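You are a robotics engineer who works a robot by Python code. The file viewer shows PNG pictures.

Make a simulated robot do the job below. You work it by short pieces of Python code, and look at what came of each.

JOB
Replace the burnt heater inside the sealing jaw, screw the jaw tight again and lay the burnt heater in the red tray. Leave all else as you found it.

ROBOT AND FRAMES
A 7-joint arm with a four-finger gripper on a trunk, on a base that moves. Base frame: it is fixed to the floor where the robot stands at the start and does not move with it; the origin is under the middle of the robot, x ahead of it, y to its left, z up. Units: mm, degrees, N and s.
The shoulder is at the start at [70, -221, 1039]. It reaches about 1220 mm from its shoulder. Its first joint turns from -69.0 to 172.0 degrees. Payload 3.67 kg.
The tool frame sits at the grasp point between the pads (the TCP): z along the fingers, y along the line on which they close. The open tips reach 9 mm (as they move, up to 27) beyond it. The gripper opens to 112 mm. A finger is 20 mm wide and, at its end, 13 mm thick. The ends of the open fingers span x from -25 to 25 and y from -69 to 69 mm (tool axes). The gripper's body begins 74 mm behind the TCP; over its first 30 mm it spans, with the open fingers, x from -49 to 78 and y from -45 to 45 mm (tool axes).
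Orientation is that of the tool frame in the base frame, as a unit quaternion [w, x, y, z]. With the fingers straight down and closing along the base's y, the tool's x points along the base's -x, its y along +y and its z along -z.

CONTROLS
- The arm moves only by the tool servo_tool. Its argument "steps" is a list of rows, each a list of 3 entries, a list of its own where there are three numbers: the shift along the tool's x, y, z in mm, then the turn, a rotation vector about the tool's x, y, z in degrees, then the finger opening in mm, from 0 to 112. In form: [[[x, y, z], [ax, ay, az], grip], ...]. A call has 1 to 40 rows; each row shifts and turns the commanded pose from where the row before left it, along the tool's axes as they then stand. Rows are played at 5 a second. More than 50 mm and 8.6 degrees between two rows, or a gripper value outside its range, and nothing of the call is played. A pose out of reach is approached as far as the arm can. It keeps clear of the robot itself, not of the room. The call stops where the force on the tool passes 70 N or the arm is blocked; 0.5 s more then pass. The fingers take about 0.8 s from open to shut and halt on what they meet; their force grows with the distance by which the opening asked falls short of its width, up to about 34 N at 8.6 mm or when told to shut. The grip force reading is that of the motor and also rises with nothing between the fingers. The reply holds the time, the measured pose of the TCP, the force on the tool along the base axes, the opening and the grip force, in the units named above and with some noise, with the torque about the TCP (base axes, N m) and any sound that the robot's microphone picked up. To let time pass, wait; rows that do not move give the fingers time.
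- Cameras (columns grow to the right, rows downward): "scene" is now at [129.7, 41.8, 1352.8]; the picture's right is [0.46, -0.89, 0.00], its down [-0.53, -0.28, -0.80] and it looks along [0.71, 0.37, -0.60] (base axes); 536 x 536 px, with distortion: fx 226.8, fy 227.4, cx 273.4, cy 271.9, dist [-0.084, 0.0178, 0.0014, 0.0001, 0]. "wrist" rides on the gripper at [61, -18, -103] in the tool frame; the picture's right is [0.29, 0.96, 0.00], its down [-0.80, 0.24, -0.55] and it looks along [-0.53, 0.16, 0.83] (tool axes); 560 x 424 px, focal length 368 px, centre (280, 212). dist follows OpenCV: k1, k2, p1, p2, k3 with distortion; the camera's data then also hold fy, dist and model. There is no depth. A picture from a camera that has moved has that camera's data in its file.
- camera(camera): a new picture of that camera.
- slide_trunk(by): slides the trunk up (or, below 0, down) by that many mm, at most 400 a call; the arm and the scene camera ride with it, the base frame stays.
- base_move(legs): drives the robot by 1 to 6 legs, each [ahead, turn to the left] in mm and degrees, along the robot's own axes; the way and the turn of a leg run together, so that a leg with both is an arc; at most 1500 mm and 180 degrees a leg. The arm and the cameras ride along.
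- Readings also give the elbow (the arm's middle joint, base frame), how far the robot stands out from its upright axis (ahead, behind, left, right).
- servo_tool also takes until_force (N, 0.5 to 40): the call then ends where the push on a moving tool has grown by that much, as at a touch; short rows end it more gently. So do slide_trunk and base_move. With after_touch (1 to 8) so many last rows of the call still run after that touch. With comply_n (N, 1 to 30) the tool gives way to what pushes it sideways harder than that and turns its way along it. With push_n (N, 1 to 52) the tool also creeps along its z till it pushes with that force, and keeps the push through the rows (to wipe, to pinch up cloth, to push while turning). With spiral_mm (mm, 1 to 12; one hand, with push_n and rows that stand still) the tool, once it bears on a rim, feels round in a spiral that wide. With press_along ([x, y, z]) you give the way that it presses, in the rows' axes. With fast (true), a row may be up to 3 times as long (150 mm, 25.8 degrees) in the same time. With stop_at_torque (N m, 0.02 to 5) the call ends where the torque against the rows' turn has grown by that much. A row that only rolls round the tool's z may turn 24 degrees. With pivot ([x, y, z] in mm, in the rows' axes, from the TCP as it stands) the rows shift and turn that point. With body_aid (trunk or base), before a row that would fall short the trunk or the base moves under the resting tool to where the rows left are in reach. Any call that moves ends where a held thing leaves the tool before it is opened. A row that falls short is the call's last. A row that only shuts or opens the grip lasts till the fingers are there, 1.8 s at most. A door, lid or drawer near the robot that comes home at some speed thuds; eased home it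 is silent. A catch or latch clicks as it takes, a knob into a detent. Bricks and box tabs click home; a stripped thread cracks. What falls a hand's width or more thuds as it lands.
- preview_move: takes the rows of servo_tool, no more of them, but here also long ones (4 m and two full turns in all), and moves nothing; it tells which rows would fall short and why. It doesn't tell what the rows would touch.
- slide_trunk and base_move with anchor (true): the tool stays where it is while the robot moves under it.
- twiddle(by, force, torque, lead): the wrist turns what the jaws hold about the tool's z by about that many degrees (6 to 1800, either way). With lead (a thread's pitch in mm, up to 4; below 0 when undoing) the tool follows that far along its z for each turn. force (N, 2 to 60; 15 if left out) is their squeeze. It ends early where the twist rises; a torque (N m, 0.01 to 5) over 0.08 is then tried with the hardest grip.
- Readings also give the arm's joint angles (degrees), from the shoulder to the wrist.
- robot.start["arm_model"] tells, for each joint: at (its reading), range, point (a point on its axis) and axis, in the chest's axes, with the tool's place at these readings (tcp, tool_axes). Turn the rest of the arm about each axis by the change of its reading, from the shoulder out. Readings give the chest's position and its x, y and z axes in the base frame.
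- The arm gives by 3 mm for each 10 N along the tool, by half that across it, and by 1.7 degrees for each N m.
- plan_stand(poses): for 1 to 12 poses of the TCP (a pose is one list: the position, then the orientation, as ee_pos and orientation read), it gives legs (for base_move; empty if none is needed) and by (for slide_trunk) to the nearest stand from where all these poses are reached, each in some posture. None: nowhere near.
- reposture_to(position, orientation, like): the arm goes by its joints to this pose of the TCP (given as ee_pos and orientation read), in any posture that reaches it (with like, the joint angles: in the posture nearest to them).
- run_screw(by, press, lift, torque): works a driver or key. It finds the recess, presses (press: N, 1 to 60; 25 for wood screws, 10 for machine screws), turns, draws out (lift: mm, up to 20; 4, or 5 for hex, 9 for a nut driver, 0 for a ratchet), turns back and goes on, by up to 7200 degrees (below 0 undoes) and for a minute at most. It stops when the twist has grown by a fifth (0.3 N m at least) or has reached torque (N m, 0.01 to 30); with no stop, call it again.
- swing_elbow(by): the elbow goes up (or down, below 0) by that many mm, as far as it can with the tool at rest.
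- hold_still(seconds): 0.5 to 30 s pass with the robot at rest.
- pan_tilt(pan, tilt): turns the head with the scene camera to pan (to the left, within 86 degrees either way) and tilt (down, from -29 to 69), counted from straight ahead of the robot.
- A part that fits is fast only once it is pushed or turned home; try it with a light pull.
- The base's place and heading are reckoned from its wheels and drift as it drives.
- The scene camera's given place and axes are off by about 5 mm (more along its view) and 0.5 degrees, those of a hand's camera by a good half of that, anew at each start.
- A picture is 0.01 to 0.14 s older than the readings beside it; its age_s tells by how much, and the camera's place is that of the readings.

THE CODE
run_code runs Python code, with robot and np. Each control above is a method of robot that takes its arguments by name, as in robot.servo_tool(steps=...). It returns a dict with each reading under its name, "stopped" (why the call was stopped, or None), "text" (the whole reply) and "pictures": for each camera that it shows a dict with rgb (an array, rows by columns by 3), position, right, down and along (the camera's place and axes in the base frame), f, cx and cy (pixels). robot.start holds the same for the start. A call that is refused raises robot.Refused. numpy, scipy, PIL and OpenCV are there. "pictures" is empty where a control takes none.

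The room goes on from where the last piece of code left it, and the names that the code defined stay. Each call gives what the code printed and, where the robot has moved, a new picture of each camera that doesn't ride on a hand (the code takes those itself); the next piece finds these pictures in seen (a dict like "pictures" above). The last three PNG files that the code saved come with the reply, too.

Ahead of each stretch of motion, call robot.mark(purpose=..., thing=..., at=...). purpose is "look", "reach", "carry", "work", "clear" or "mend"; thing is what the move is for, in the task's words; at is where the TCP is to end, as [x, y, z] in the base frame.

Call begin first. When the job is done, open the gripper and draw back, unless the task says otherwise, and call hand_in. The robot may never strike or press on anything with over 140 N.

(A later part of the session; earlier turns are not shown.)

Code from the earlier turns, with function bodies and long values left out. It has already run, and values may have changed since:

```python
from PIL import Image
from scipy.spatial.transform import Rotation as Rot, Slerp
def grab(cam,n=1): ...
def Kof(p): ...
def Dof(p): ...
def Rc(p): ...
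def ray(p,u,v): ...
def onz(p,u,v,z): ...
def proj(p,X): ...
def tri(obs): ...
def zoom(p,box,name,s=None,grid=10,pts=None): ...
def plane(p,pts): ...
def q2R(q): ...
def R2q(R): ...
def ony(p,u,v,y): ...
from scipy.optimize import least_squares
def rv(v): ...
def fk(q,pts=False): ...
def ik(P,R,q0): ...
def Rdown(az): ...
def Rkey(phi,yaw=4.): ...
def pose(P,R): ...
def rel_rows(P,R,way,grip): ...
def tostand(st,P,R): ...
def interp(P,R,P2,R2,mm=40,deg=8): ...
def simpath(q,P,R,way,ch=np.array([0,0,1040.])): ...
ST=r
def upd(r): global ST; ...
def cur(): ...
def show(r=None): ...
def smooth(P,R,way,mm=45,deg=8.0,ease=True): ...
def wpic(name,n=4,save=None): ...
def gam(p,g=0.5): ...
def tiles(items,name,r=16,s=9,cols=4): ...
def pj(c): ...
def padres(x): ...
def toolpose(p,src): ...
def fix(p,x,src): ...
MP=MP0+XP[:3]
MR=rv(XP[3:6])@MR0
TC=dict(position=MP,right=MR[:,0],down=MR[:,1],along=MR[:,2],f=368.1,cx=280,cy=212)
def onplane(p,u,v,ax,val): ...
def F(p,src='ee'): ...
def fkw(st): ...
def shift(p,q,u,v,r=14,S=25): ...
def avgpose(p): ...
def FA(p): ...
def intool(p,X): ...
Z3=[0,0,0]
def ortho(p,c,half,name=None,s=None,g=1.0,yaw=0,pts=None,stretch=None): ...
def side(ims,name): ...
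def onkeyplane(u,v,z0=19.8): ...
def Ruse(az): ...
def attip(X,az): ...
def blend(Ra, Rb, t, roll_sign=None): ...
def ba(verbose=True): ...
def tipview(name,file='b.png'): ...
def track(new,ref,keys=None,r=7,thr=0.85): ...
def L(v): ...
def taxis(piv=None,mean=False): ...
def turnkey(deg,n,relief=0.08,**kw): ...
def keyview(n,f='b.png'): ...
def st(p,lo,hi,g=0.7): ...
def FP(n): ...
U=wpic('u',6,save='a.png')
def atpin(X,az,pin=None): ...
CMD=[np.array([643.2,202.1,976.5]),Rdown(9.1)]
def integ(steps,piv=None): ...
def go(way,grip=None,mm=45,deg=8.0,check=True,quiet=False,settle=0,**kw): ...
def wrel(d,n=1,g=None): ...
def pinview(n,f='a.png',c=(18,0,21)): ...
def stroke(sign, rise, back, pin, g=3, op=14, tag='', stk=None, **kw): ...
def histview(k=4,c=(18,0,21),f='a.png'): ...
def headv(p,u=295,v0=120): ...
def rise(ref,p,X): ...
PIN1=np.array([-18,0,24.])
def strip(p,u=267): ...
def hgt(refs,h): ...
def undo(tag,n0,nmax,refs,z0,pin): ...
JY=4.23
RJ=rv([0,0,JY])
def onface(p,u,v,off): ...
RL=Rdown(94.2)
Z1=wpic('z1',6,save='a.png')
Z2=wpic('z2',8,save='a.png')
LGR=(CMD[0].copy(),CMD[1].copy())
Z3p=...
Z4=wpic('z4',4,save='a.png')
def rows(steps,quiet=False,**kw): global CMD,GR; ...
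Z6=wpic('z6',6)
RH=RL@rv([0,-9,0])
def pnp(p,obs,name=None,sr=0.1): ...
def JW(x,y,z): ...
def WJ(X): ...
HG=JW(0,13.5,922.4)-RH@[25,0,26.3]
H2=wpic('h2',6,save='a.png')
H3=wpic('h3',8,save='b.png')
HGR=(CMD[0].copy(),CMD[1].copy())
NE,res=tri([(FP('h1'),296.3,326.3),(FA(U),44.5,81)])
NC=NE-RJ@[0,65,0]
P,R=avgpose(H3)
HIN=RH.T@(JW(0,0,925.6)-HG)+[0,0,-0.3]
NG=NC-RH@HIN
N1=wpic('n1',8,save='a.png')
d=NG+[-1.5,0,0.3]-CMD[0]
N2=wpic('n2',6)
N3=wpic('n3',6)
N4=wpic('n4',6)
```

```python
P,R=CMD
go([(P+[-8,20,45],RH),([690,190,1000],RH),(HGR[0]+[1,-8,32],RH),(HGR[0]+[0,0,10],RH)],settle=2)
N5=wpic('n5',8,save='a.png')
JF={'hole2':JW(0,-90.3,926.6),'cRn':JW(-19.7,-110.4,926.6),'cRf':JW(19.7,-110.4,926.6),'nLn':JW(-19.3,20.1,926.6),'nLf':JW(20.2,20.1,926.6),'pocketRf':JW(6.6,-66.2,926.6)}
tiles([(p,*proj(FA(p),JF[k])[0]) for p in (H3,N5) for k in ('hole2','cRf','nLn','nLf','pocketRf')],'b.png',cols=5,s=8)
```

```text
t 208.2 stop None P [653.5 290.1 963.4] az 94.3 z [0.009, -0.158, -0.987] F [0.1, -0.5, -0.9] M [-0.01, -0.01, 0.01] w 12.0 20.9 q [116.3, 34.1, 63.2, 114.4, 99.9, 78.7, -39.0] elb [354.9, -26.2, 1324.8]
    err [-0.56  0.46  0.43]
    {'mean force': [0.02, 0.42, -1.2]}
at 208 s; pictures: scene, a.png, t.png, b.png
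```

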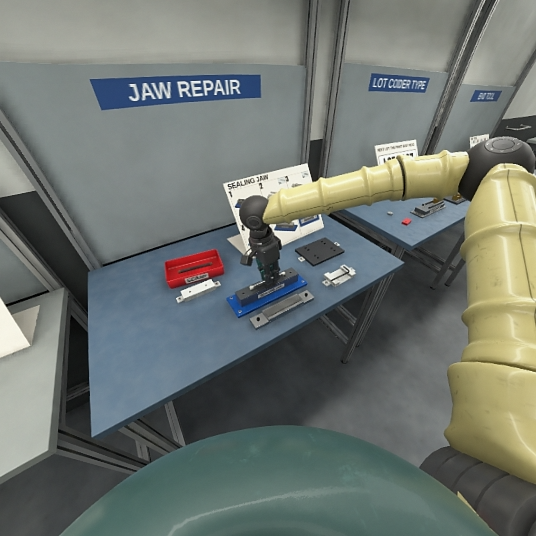

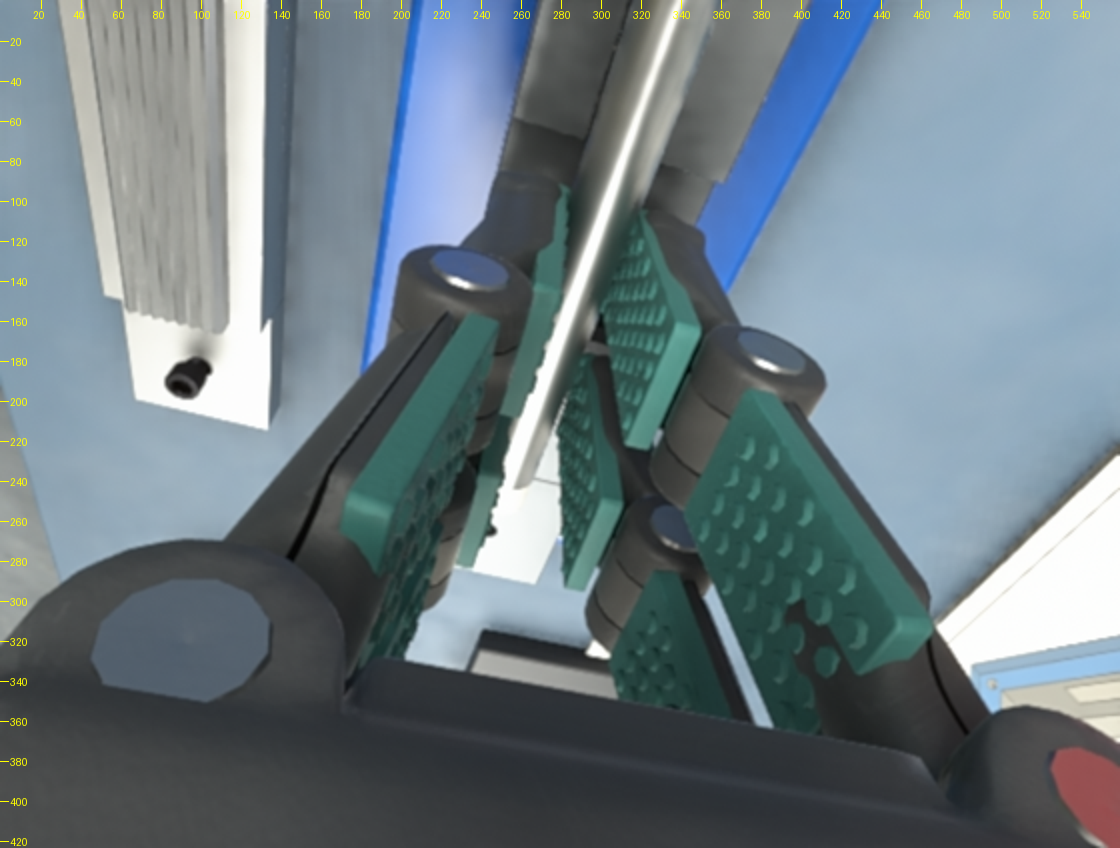

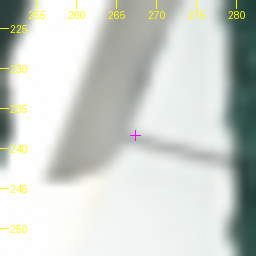

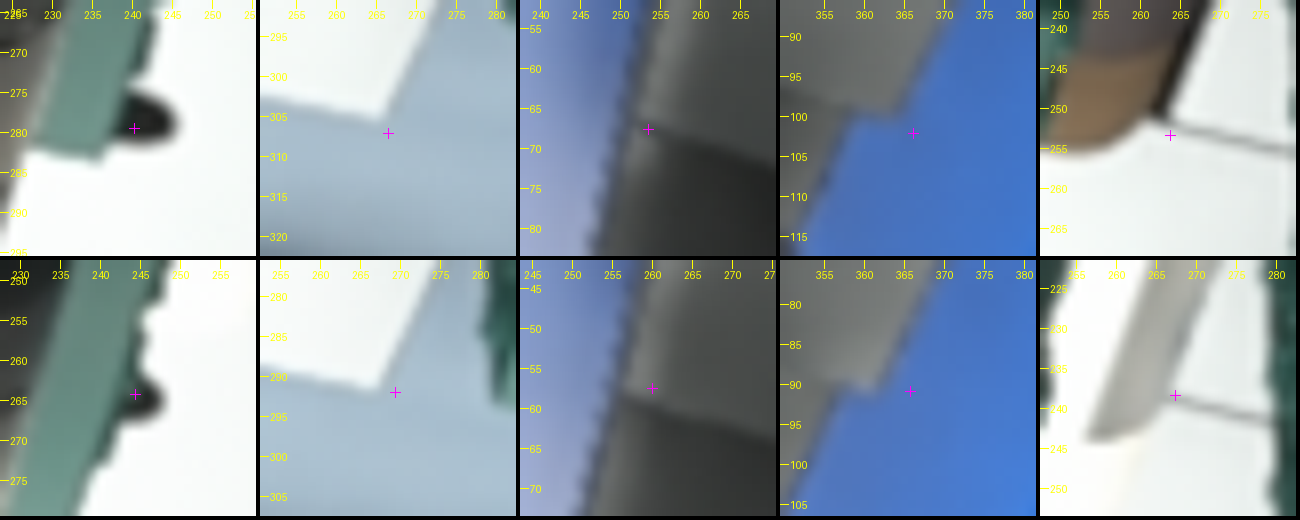

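```python
Pa,Ra=pnp(H3,[(JF['hole2'],239.3,278.2),(JF['cRf'],265.6,305.3),(JF['nLn'],252,66.3),(JF['nLf'],363.3,100.8)],'h3')
Pb,Rb=pnp(N5,[(JF['hole2'],242,264.3),(JF['cRf'],266.8,291.8),(JF['nLn'],256.3,58.5),(JF['nLf'],360.8,91.5)],'n5')
print(WJ(Pa+Ra@HIN),WJ(Pb+Rb@HIN))
e=WJ(Pb+Rb@HIN)-WJ(Pa+Ra@HIN)*[0,1,0]
d=RJ@[-e[0],-e[1]+0.3,0];print(d)
rows(wrel([d[0],d[1],-3])+[[Z3,Z3,5]]+wrel([0,0,-11],6),until_force=4)
N6=wpic('n6',6)
side([Image.fromarray(p['rgb'][:320,200:400]).resize((600,960),Image.BICUBIC) for p in (H3,N6)],'a.png')
```

```text
pnp [ 0.64  0.27  1.08  0.01 -0.01 -0.01] res [-0.  -0.3 -0.1  0.3 -0.3  0.2  0.4 -0. ]
pnp [ 1.19  1.04  0.58  0.03 -0.01  0.01] res [-0.1 -0.2  0.1  0.  -0.4 -0.   0.5  0.1]
[ -0.37   0.21 928.12] [ -0.96   0.98 937.7 ]
[ 1.   -0.39  0.  ]
t 210.0 stop stopped in row 7: the force on the tool changed by as much as was asked; the commanded pose now lies on the row's line, as far along as the tool got P [656.  289.2 954.4] az 94.3 z [0.009, -0.158, -0.987] F [-0.3, 0.1, -1.7] M [-0.03, 0.04, 0.0] w 12.0 20.2 q [115.7, 33.9, 62.8, 114.3, 99.3, 78.1, -38.8] elb [354.5, -23.7, 1324.8]
    err [-0.04 -0.02 -0.5 ]
at 210 s; pictures: scene, a.png
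```

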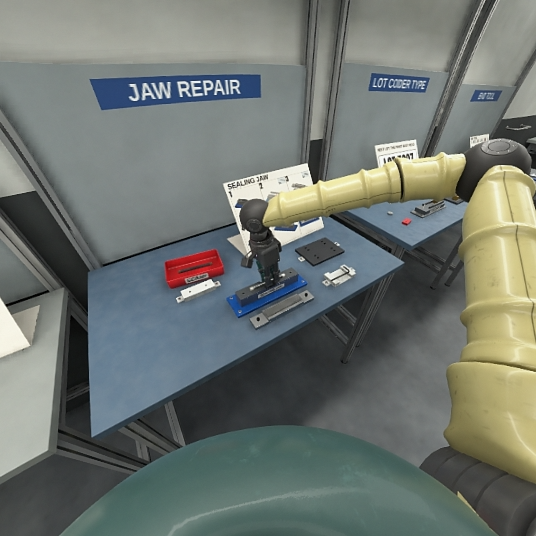

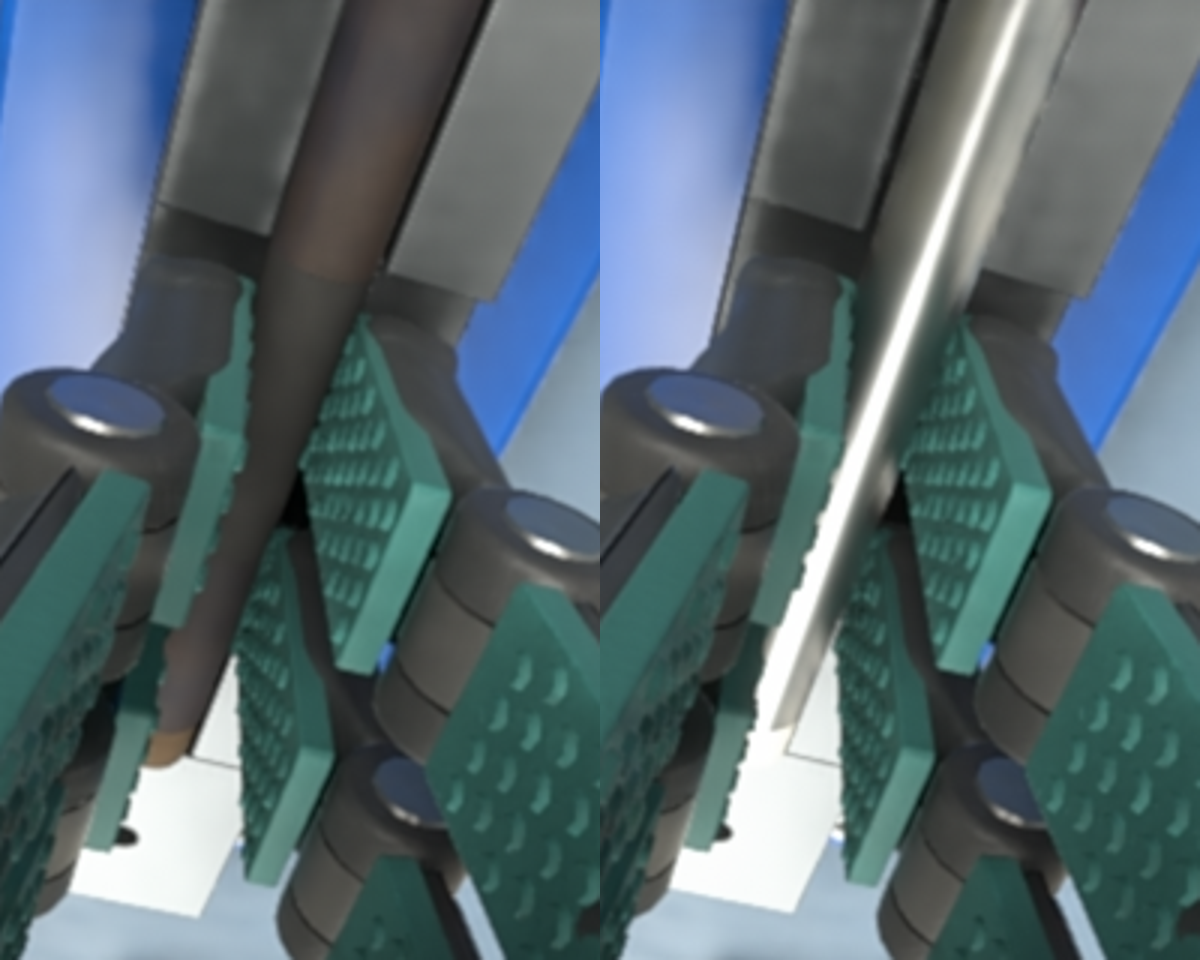

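```python
robot.mark(purpose='clear',thing='new heater',at=L(cur()[0]+[0,0,32]))
rows([[Z3,Z3,18],[Z3,Z3,24]]+wrel([0,0,10],1,36)+wrel([-3,0,22],1,52)+[[Z3,Z3,52]])
N7=wpic('n7',8,save='a.png')
a=ortho(FP('h1'),JW(0,-35,926.6),(25,80),s=8,yaw=JY,g=2);b=ortho(FA(N7),JW(0,-35,926.6),(25,80),s=8,yaw=JY,g=2)
im=Image.new('RGB',(a.width,2*a.height));im.paste(a,(0,0));im.paste(b,(0,a.height));im.save('b.png')
S6=grab('scene',8);zoom(S6,(215,250,325,335),'c.png')
```

```text
t 212.3 stop None P [652.3 288.2 984.5] az 94.3 z [0.009, -0.158, -0.987] F [-0.1, 0.2, 0.1] M [0.0, 0.03, -0.01] w 52.0 0.1 q [118.0, 34.4, 63.9, 114.4, 101.8, 79.8, -39.7] elb [344.6, -26.6, 1338.1]
    err [-0.6  -0.81 -1.91]
at 212 s; pictures: scene, a.png, b.png, c.png
```

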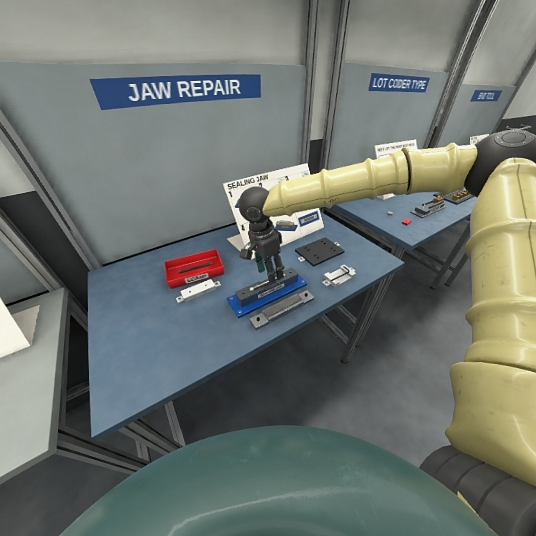

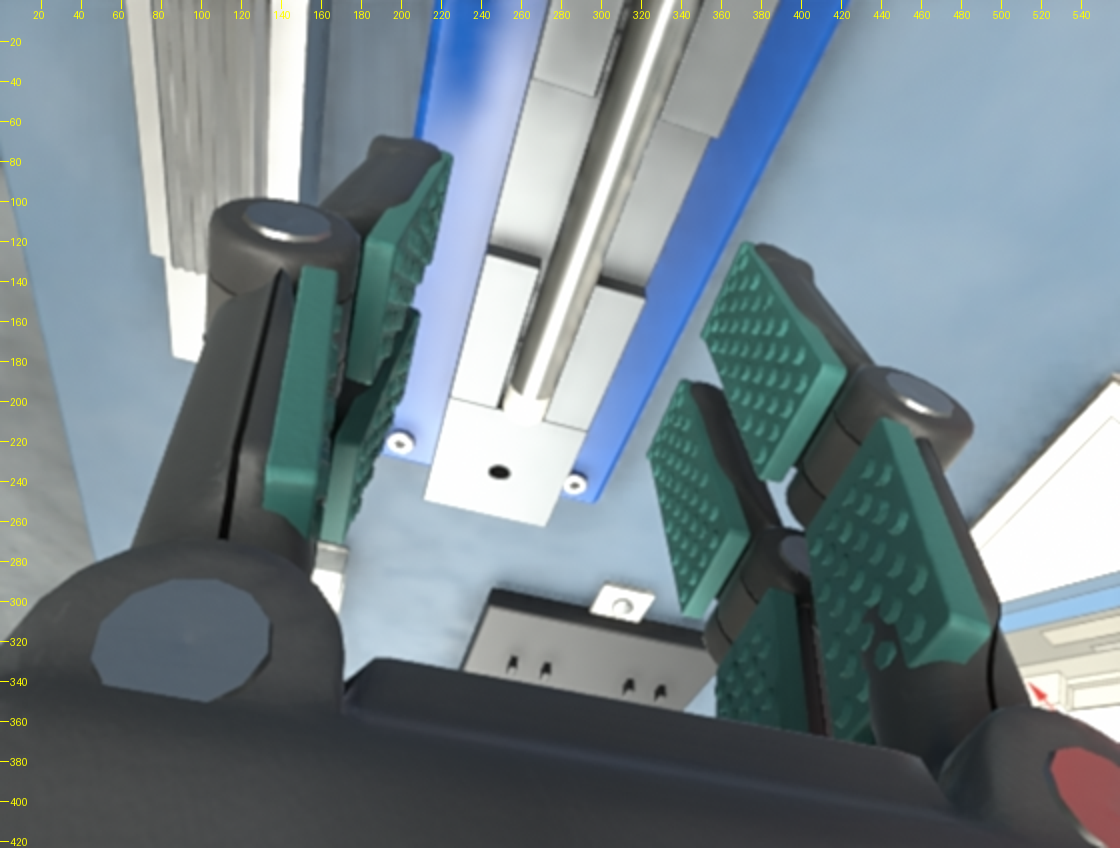

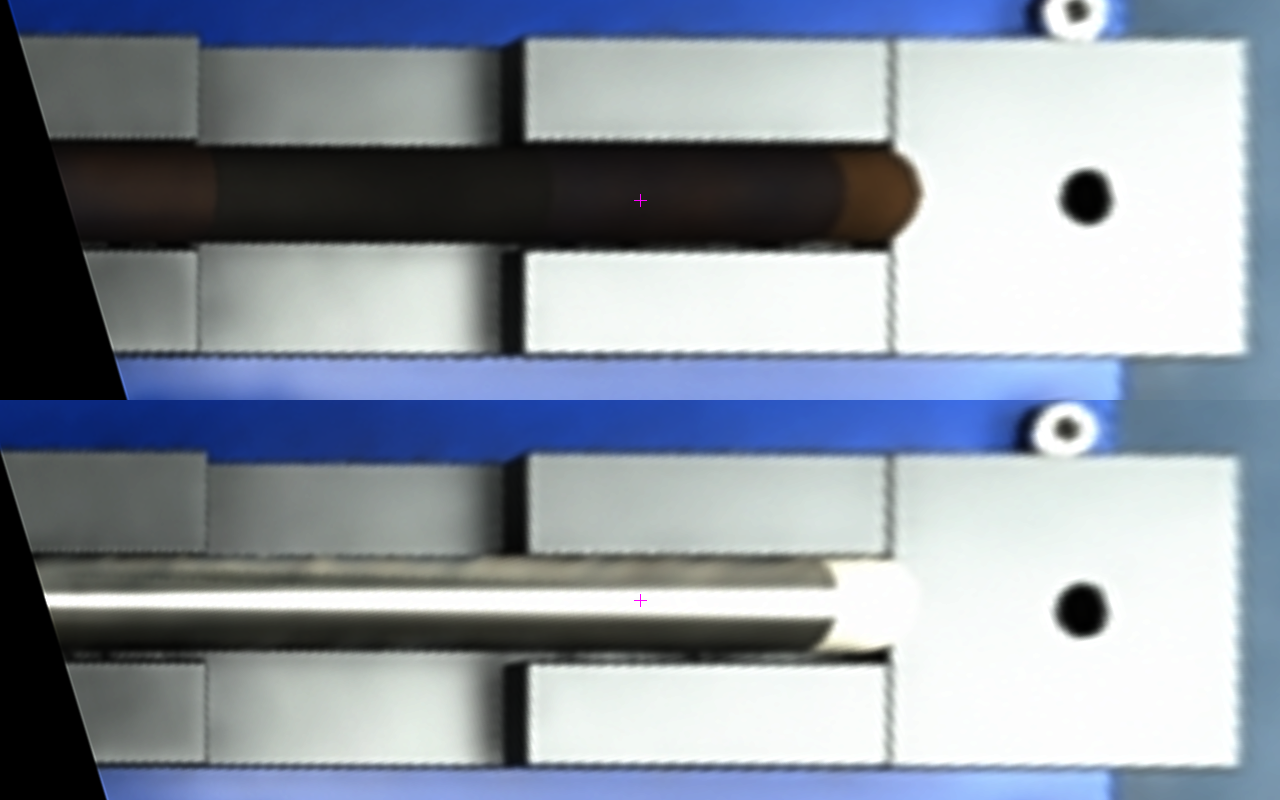

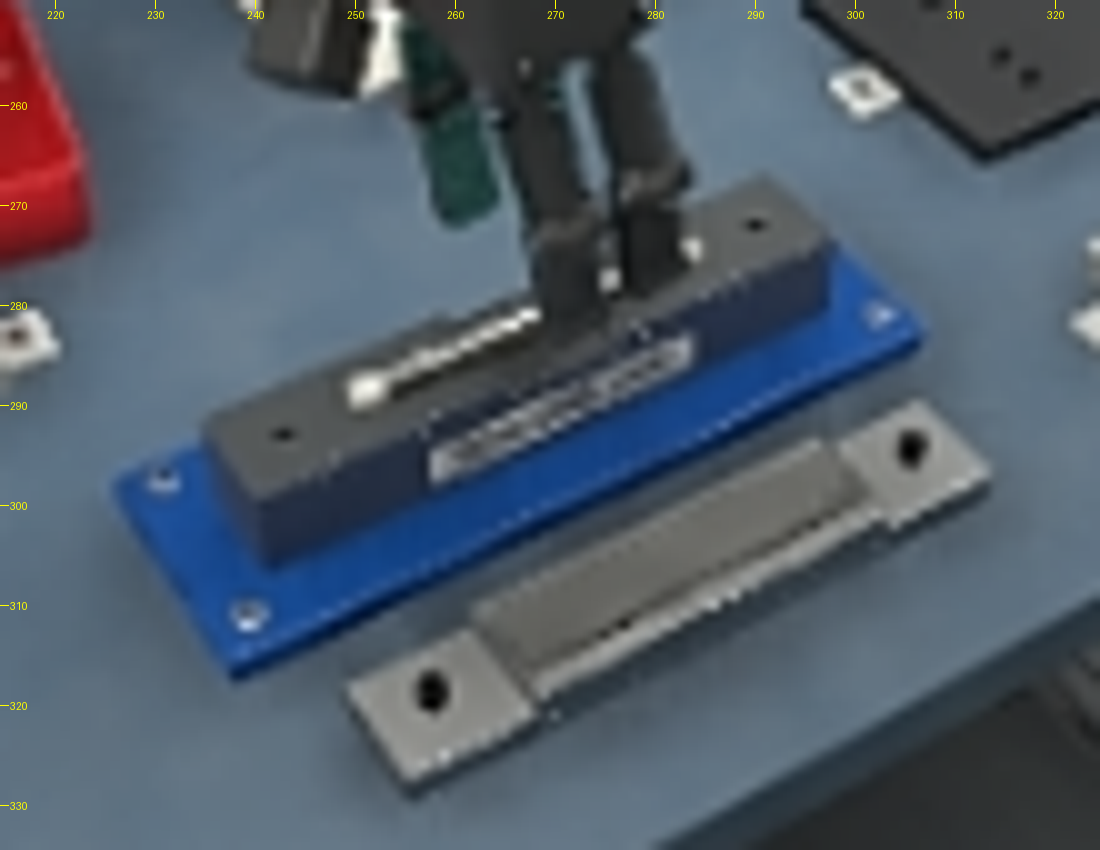

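```python
LG2=np.array([564.9,290.8,911.6])
robot.mark(purpose='reach',thing='cover of the sealing jaw',at=L(LG2))
go([([590,290,978],RL),(LG2+[0,0,35],RL),(LG2+[0,0,8],RL)],grip=56,mm=30,quiet=True)
rows(wrel(LG2-CMD[0],2,52)+[[Z3,Z3,52]]*2)
Z7=wpic('z7',6)
for uv in [(232,325),(214,297),(262,305),(535,100),(520,215)]: print(uv,shift(Z6,Z7,*uv,r=7,S=12))
```

```text
t 214.8 stop None P [564.1 291.3 910.1] az 94.3 z [-0.001, -0.001, -1.0] F [0.3, -1.2, 0.4] M [0.03, 0.03, 0.0] w 52.2 0.1 q [113.6, 43.3, 61.7, 126.3, 97.3, 71.1, -35.6] elb [294.5, -75.2, 1283.1]
    err [-0.63  0.36 -1.18]
    {'mean force': [-0.32, -0.13, -0.16]}
(232, 325) (array([-0.12,  4.8 ]), np.float32(0.9428234))
(214, 297) (array([-0.32,  7.42]), np.float32(0.9651999))
(262, 305) (array([0.02, 7.77]), np.float32(0.9826785))
(535, 100) (array([4.05, 7.95]), np.float32(0.99795353))
(520, 215) (array([3.91, 9.92]), np.float32(0.9841536))
at 215 s; pictures: scene
```

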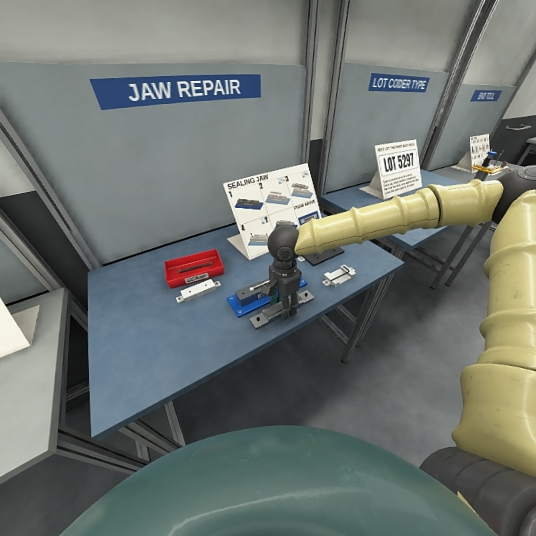

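```python
rows(wrel([0.3,-1.3,1.0],1,46)+[[Z3,Z3,46],[Z3,Z3,28]])
robot.mark(purpose='carry',thing='cover back onto the jaw',at=L(LGR[0]))
LOAD=11.7
rows(wrel([0,0,4])+wrel([0,0,12]))
Z8=wpic('z8',8,save='a.png')
def edge(p,v,u0,S=7,ch=0):
    g=p['rgb'][v-1:v+2,:,ch].astype(float).mean(0);u=np.arange(u0-S,u0+S+1);d=np.abs(g[u+1]-g[u]);i=d[1:-1].argmax()+1
    return u[i]+.5+.5*(d[i-1]-d[i+1])/(d[i-1]-2*d[i]+d[i+1])
for p in (Z2,Z4,Z8):
    print([round(edge(p,v,u),2) for v,u in [(5,264),(5,412),(40,256),(40,397),(290,195),(280,291)]],[shift(Z4,p,*uv,r=7,S=12)[0] for uv in [(214,297),(262,305)]])
```

```text
t 215.7 stop None P [565.1 289.5 911.2] az 94.3 z [-0.001, -0.001, -1.0] F [-1.8, 1.0, -1.1] M [-0.16, -0.14, -0.12] w 40.1 34.0 q [113.7, 43.5, 61.7, 126.1, 97.6, 71.1, -36.0] elb [297.7, -79.3, 1285.5]
    err [ 0.   -0.08 -0.93]
    {'mean force': [-0.96, 0.58, -0.12]}
t 216.6 stop None P [565.2 288.1 928.4] az 94.3 z [0.0, -0.003, -1.0] F [0.6, 0.0, -10.5] M [0.0, -0.01, 0.01] w 40.1 33.8 q [115.1, 43.8, 62.4, 126.1, 99.2, 72.1, -36.6] elb [286.2, -76.5, 1291.4]
    err [ 0.1  -1.18  0.29]
[np.float64(265.1), np.float64(412.37), np.float64(256.66), np.float64(396.86), np.float64(195.53), np.float64(292.28)] [array([-0.04, -0.24]), array([-0.61, -0.04])]
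[np.float64(264.85), np.float64(412.12), np.float64(256.76), np.float64(396.7), np.float64(195.58), np.float64(292.0)] [array([-0.02, -0.01]), array([0.01, 0.02])]
[np.float64(264.68), np.float64(413.13), np.float64(256.37), np.float64(397.94), np.float64(195.77), np.float64(293.27)] [array([-0.54,  2.84]), array([-0.43,  2.72])]
at 217 s; pictures: scene, a.png
```

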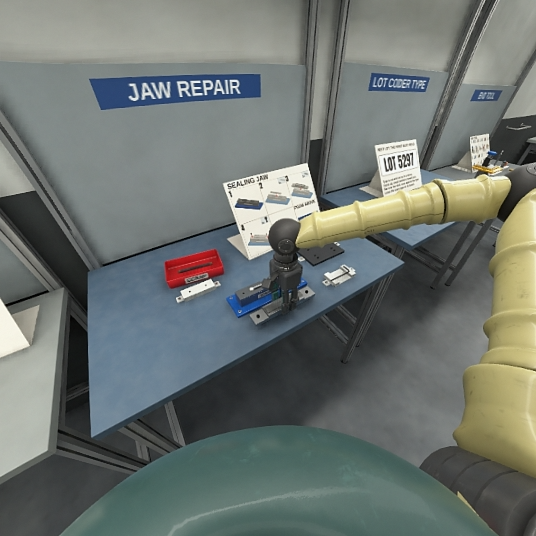

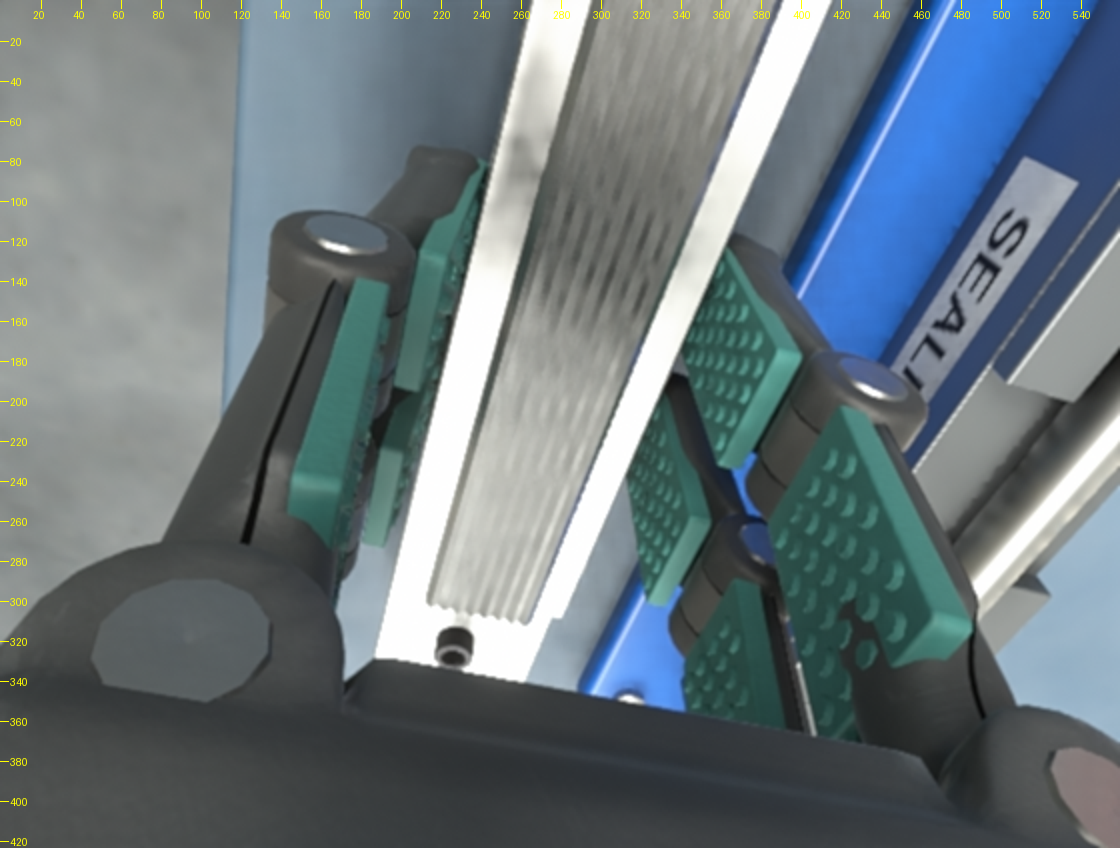

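```python
LT=LGR[0]+RJ@[0,0.9,0]+[0,0,-0.3]
P,R=CMD
go([(P+[0,0,45],RL),(LT+RJ@[-50,0,32],RL),(LT+RJ@[-3,0,22],LGR[1]),(LT+[0,0,10],LGR[1])],mm=25,settle=2)
Z9=wpic('z9',8,save='a.png')
side([Image.fromarray(p['rgb'][220:350,160:320]).resize((480,390),Image.BICUBIC) for p in (Z2,Z3p,Z9)],'b.png')
```

```text
t 219.4 stop None P [654.6 294.7 971. ] az 94.3 z [-0.001, -0.001, -1.0] F [-0.1, 0.2, -11.6] M [-0.01, 0.01, 0.01] w 40.1 33.2 q [114.9, 37.5, 65.8, 113.6, 105.0, 75.0, -43.1] elb [335.6, -46.9, 1308.7]
    err [ 0.4  -1.96  0.97]
    {'mean force': [0.06, -0.24, -11.7]}
at 219 s; pictures: scene, a.png, b.png
```

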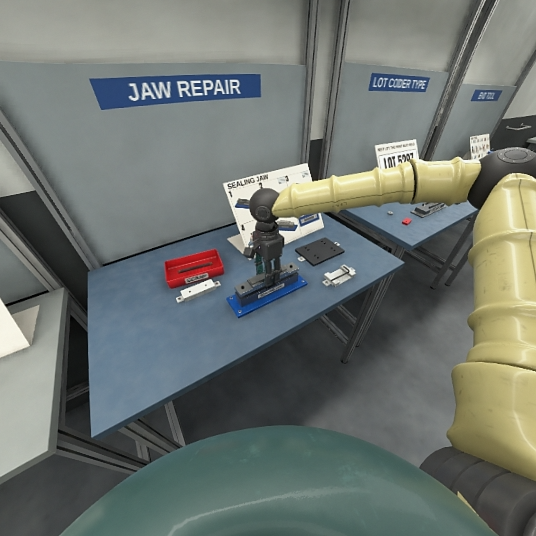

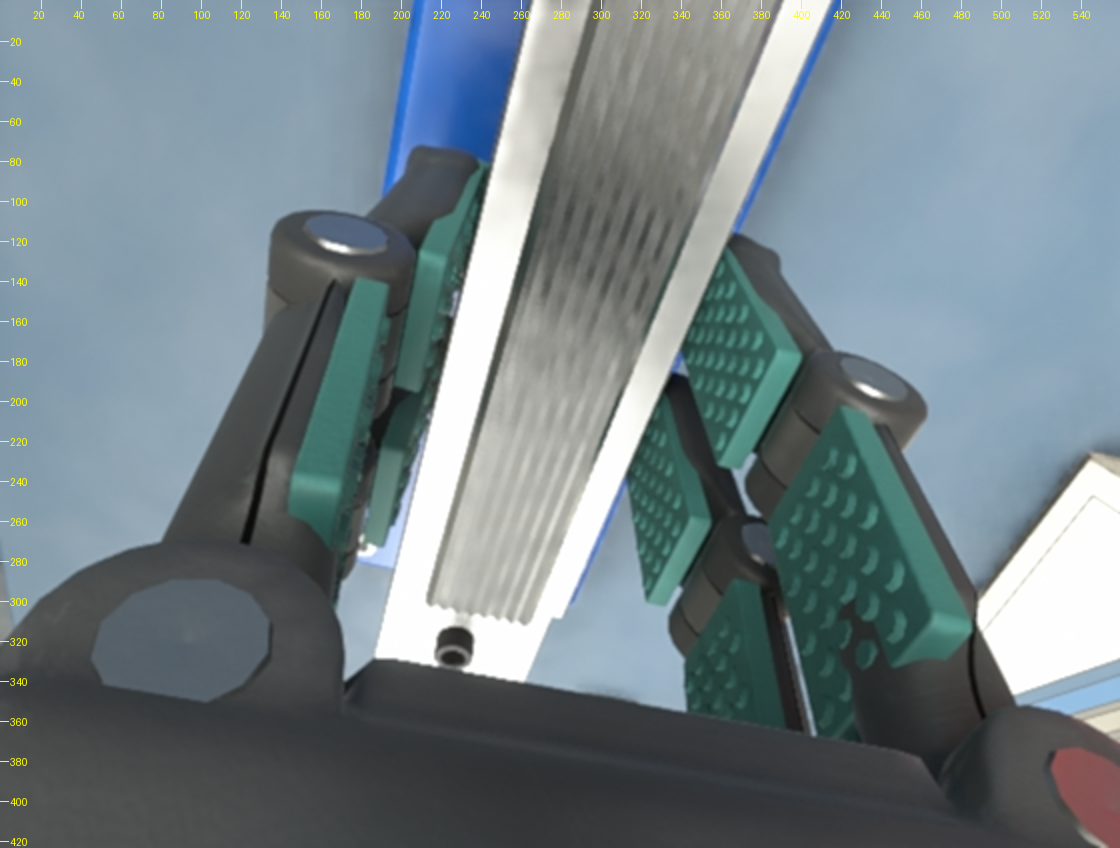

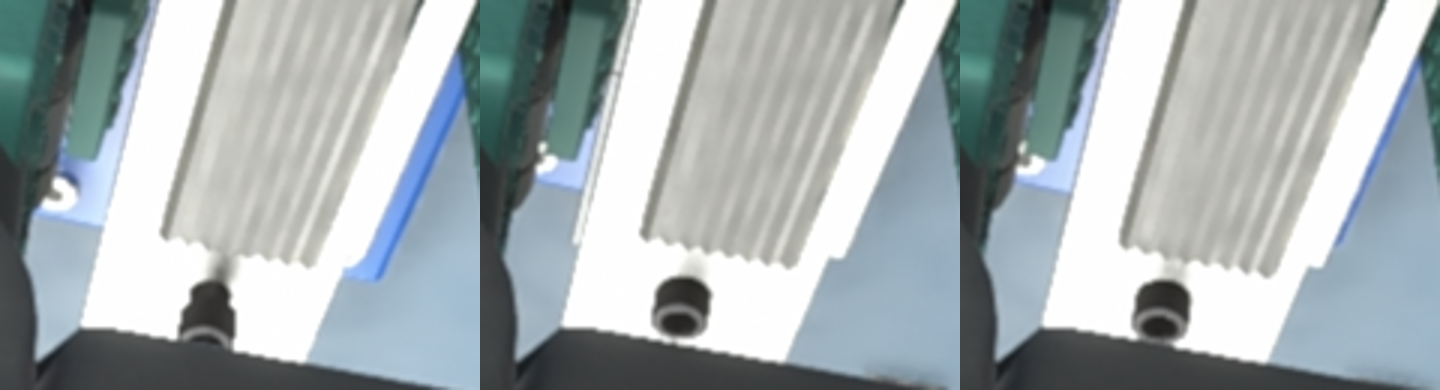

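```python
def chan(p,kind):
    a=p['rgb'].astype(float);return a[...,2]-a[...,1] if kind=='blue' else a.mean(2)
def findedge(p,kind,u,v,horiz,sign,S=5):
    g=chan(p,kind);u=int(round(u));v=int(round(v))
    if horiz: line=g[v-1:v+2].mean(0);c=u
    else: line=g[:,u-1:u+2].mean(1);c=v
    x=np.arange(c-S,min(c+S+1,len(line)-1));d=sign*(line[x+1]-line[x]);i=d[1:-1].argmax()+1
    e=x[i]+.5+.5*(d[i-1]-d[i+1])/(d[i-1]-2*d[i]+d[i+1]-1e-9)
    return ((e,v) if horiz else (u,e)),d[i]
EDG=[('gray',True,-1,889,[(202,8),(198,35),(194,60),(190,85)]),('gray',True,1,889,[(426,8),(409,45),(393,80),(378,110),(303,270),(293,293)]),('gray',False,-1,889,[(185,293),(188,294)]),
('gray',True,1,880,[(545,246),(530,265),(515,284),(502,301)])]
ref=FA(Z2);LINES=[]
for kind,hz,sg,z,pts in EDG:
    q=[findedge(Z2,kind,u,v,hz,sg) for u,v in pts];print([(np.round(a,1).tolist(),round(b)) for a,b in q])
    X=np.array([onz(ref,*a,z) for a,b in q]);print([WJ(x)[:2] for x in X])
    dr=(X[-1]-X[0]) if len(X)>2 else RJ[:,0];dr=dr/np.linalg.norm(dr);LINES.append((kind,hz,sg,X,np.cross(dr,[0,0,1])))
def relpose(p,verbose=True):
    P0_,R0_=avgpose(p);x=np.zeros(6)
    def cam(x):
        R=rv(x[3:])@R0_;q=dict(p);q['position']=P0_+x[:3]+R@MP;q['right'],q['down'],q['along']=(R@MR).T;return q
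    for it in range(2):
        ms=[]
        for kind,hz,sg,X,n in LINES:
            for Xi in X:
                u,v=proj(cam(x),Xi)[0]
                if v<2: continue
                a,b=findedge(p,kind,u,v,hz,sg,S=5 if it==0 else 3)
                if b>4: ms.append((a,Xi,n))
        f=lambda x:np.r_[[(onz(cam(x),*a,Xi[2])-Xi)@n/0.2 for a,Xi,n in ms],x/[2,2,2,.08,.08,.1]]
        s=least_squares(f,x,loss='soft_l1');x=s.x
    if verbose: print((s.fun[:-6]*.2).round(1))
    Pz,Rz=avgpose(Z2);return RJ.T@(P0_+x[:3]-Pz),np.degrees(Rot.from_matrix(rv(x[3:])@R0_@Rz.T).as_rotvec())
print(relpose(Z3p));print(relpose(Z9));print(relpose(Z1))
```

```text
[([202.4, 8.0], 12), ([197.7, 35.0], 14), ([194.0, 60.0], 9), ([189.9, 85.0], 15)]
[array([-45.89,  35.93]), array([-46.07,  25.22]), array([-45.98,  14.64]), array([-46.06,   3.23])]
[([426.5, 8.0], 16), ([409.4, 45.0], 12), ([393.4, 80.0], 14), ([379.3, 110.0], 16), ([305.7, 270.0], 22), ([295.7, 293.0], 21)]
[array([43.41, 62.47]), array([43.31, 47.62]), array([43.28, 32.11]), array([43.08, 17.44]), array([ 42.55, -90.83]), array([  42.77, -112.39])]
[([185.0, 293.2], 21), ([188.0, 293.5], 28)]
[array([ -28.17, -133.62]), array([ -26.2 , -133.36])]
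[([547.5, 246.0], 57), ([532.0, 265.0], 50), ([516.6, 284.0], 56), ([502.8, 301.0], 54)]
[array([187.48, -35.01]), array([188.47, -51.62]), array([189.67, -69.53]), array([190.78, -86.81])]
[ 0.1  0.1  0.1  0.  -0.1 -0.2 -0.3 -0.3  0.2  0.3  0.1 -0.  -0.1]
(array([ 1.67, -0.52, 10.59]), array([ 0.04, -0.09,  0.06]))
[ 0.2 -0.1  0.1 -0.  -0.  -0.  -0.1 -0.  -0.2  0.1 -0.2  0.2  0.1 -0.
 -0.   0. ]
(array([ 0.47, -1.07, 10.1 ]), array([0.15, 0.13, 0.  ]))
[ 0.1 -0.   0.1 -0.   0.  -0.  -0.1 -0.1 -0.  -0.3  0.3  0.1  0.  -0. ]
(array([ 0.47, -0.39, 26.2 ]), array([ 0.15,  0.23, -0.06]))
at 219 s; pictures: none, as the robot has not moved
```

```python
print(WJ(avgpose(Z2)[0]),WJ(onz(FA(Z2),280.7,305.3,946.5)),WJ(onz(FA(Z2),177.8,284.3,893.9)),WJ(onz(FA(Z1),185.7,256.8,893.9)),WJ(onz(FA(Z1),274.3,276,893.9)))
rows(wrel(RJ@[-0.5,0.6,-4.5],2)+[[Z3,Z3,28]]*3)
Z10=wpic('z10',8);print(relpose(Z10))
```

```text
[ -1.31  -0.52 960.85] [ 18.13 -65.31 946.5 ] [ -33.52 -121.46  893.9 ] [ -33.22 -120.76  893.9 ] [  30.8  -120.55  893.9 ]
t 220.7 stop None P [653.6 296.8 966.2] az 94.3 z [-0.001, -0.001, -1.0] F [0.2, -0.4, -10.8] M [0.01, 0.04, 0.0] w 40.1 34.2 q [114.6, 37.3, 65.6, 113.8, 104.6, 74.6, -42.8] elb [334.3, -43.1, 1307.6]
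    err [-0.04 -0.35  0.59]
    {'mean force': [0.23, -0.1, -11.52]}
[ 0.1 -0.1 -0.  -0.1  0.  -0.   0.1  0.  -0.   0.1 -0.   0.   0.  -0.
 -0.  -0. ]
(array([-0.19,  0.23,  4.43]), array([0.11, 0.15, 0.01]))
at 221 s; pictures: scene
```

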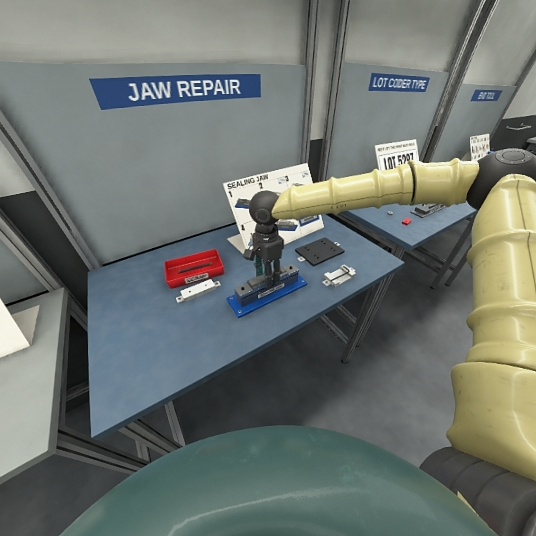

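```python
rows(wrel(RJ@[0.1,0.5,-1])+wrel([0,0,-8],6),until_force=9)
Z11=wpic('z11',8);print(relpose(Z11))
side([Image.fromarray(p['rgb'][220:350,160:320]).resize((640,520),Image.BICUBIC) for p in (Z2,Z11)],'b.png')
```

```text
t 222.2 stop None P [654.1 297.2 959.1] az 94.2 z [0.0, -0.003, -1.0] F [-1.4, -2.7, -5.0] M [0.21, 0.08, 0.06] w 40.1 34.5 q [114.2, 37.0, 65.3, 113.7, 104.2, 74.2, -42.5] elb [340.6, -43.1, 1305.6]
    err [ 0.28 -0.45  2.39]
[ 0.1 -0.1  0.  -0.   0.  -0.  -0.  -0.  -0.1  0.3  0.   0.   0.   0.1
 -0.  -0.1]
(array([ 0.61,  1.47, -1.18]), array([ 0.06,  0.1 , -0.04]))
at 222 s; pictures: scene, b.png
```

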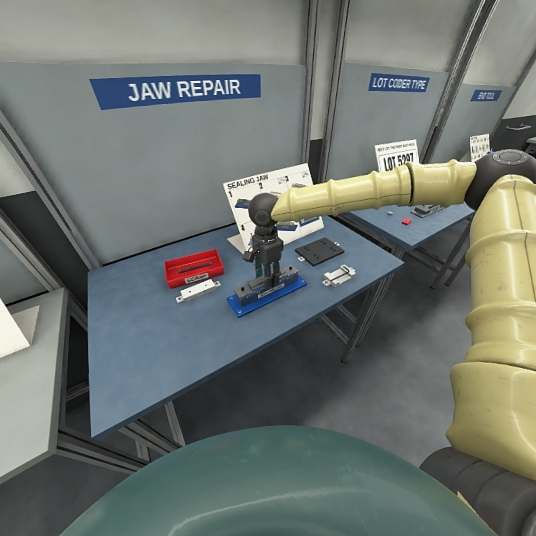

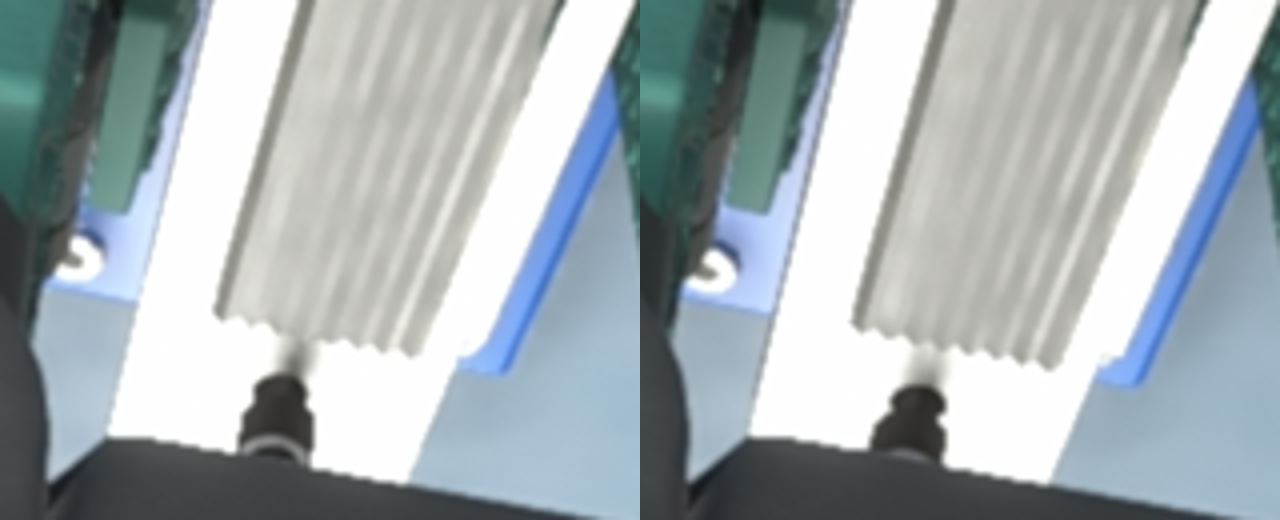

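```python
rows(wrel(RJ@[-0.4,-0.5,2.0])+wrel(RJ@[-0.4,-0.5,0.3])+[[Z3,Z3,28]]*3)
Z12=wpic('z12',8);print(relpose(Z12))
side([Image.fromarray(p['rgb'][270:350,190:290]).resize((500,400),Image.BICUBIC) for p in (Z2,Z11,Z12)],'b.png')
```

```text
t 223.3 stop None P [653.1 296.8 960.4] az 94.3 z [-0.001, -0.001, -1.0] F [-1.1, 0.9, -5.4] M [0.23, -0.15, 0.1] w 40.1 33.9 q [114.3, 37.2, 65.3, 113.9, 104.2, 74.2, -42.7] elb [340.4, -45.6, 1300.8]
    err [-0.03  0.2   1.49]
    {'mean force': [0.03, 0.19, -7.41]}
[ 0.  -0.1  0.  -0.   0.1 -0.1  0.  -0.  -0.   0.1 -0.2  0.2 -0.  -0.
 -0.1  0.1]
(array([-0.18,  0.94, -0.93]), array([0.1 , 0.19, 0.04]))
at 223 s; pictures: scene, b.png
```

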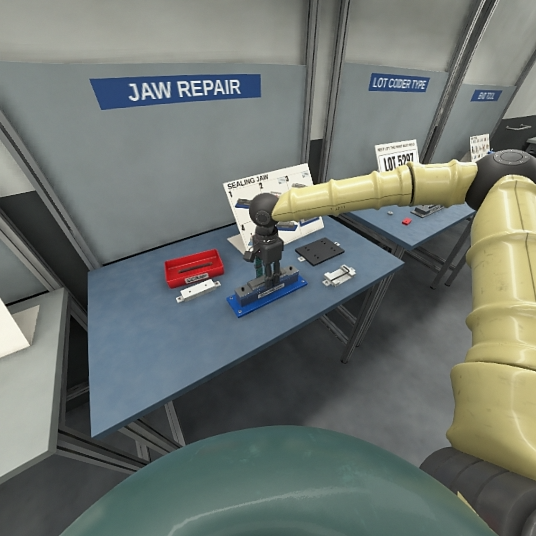

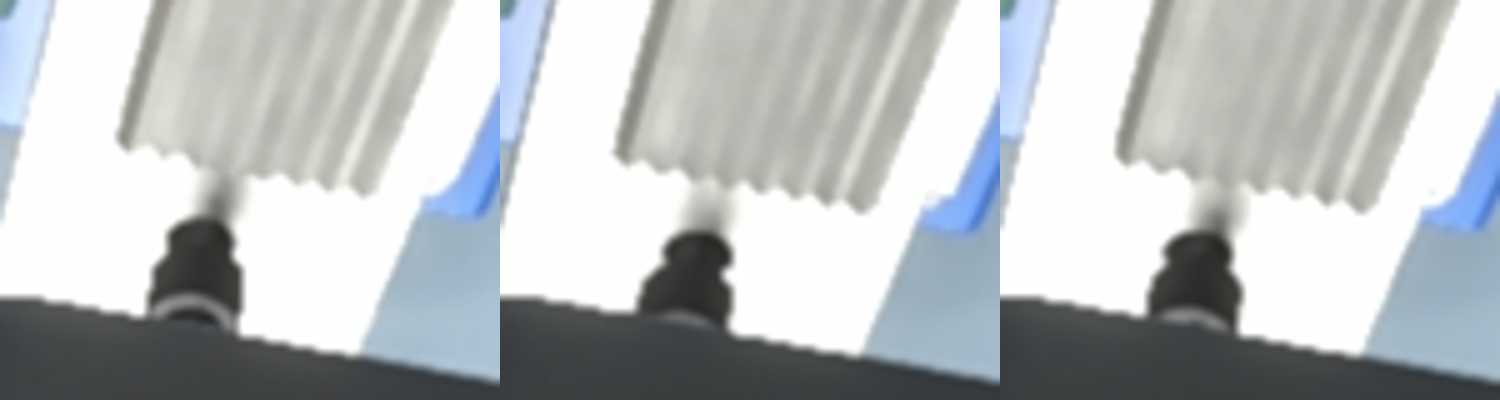

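```python
robot.mark(purpose='clear',thing='cover of the sealing jaw',at=L(cur()[0]+[0,0,28]))
LOAD=0
rows([[Z3,Z3,52]],quiet=True)
P2,R2=atpin(np.array([647.1,386.2,956.5]),179,PIN1)
robot.mark(purpose='reach',thing='left screw',at=L(P2-[0,0,10]))
P,R=CMD
path=smooth(P,R,[(P+[0,0,28],R),([642,345,1002],Rdown(140)),(P2+[0,-2,10],Rdown(175)),(P2,R2)],mm=25)
rows(rel_rows(P,R,path,[52,52,52]+[16]*(len(path)-3))+[[Z3,Z3,16]])
Y5=wpic('y5',8);zoom(gam(Y5,.7),(200,120,340,260),'a.png',pts=list(proj(TC,[[-18,0,32]]))+list(proj(FA(Y5),[JW(0,90,948.5),JW(0,90,938.6),JW(-19.7,90,938.6),JW(19.7,90,938.6)])))
```

```text
t 227.4 stop None P [627.4 386.7 981.1] az 179.0 z [0.002, -0.0, -1.0] F [0.9, 0.5, -0.5] M [0.0, 0.01, 0.0] w 16.3 0.1 q [110.5, 32.3, 74.3, 117.7, 103.4, 78.2, -116.2] elb [378.0, -17.1, 1291.4]
    err [-1.34  0.16  0.45]
at 227 s; pictures: scene, a.png
```

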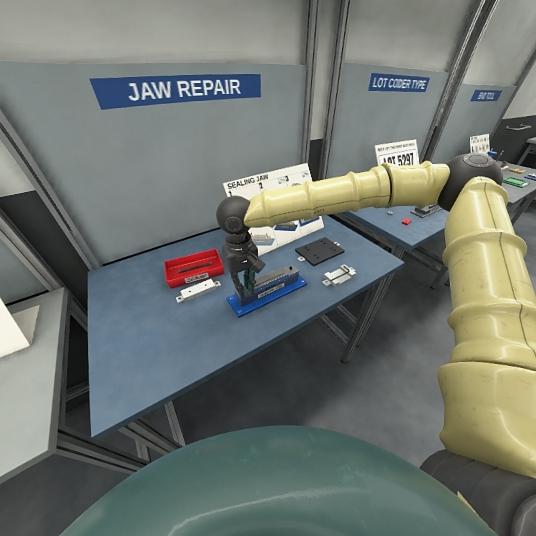

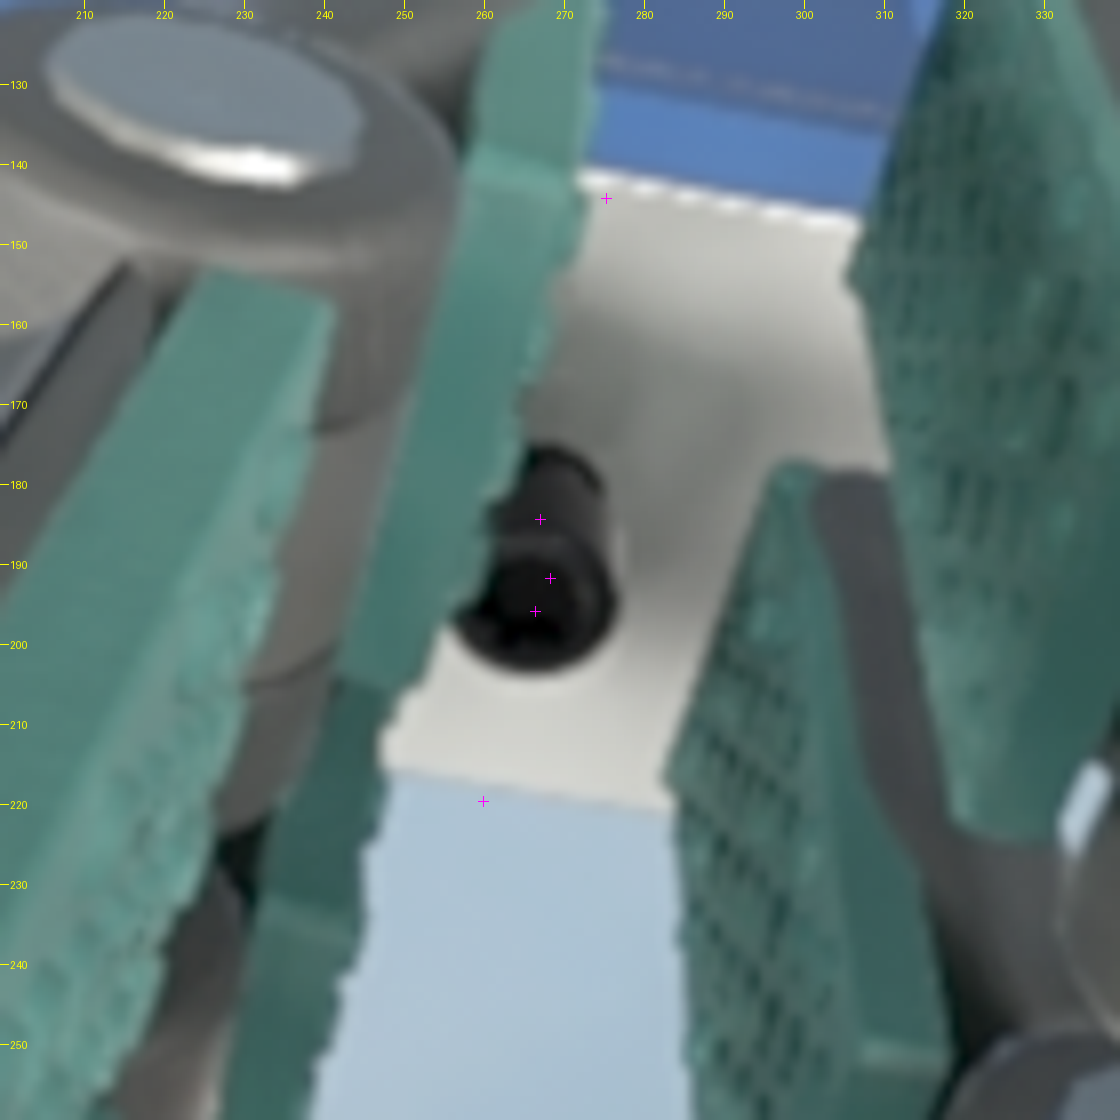

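```python
tgt=atpin([647.1,385.9,946.6],179,PIN1)[0]
rows(wrel(tgt-CMD[0],2)+[[Z3,Z3,16]]*2)
Y6=pinview('y6','a.png',(-18,0,22));print(strip(Y6))
```

```text
t 228.3 stop None P [629.8 385.8 970. ] az 179.0 z [0.004, 0.002, -1.0] F [-0.1, 0.0, -0.1] M [-0.02, -0.01, 0.0] w 16.3 0.1 q [110.0, 32.3, 73.7, 117.7, 102.5, 77.6, -116.1] elb [380.2, -15.1, 1286.3]
    err [ 0.55 -0.33 -0.49]
    {'mean force': [0.2, -0.08, 0.06]}
13.94230769230768
at 228 s; pictures: scene, a.png
```

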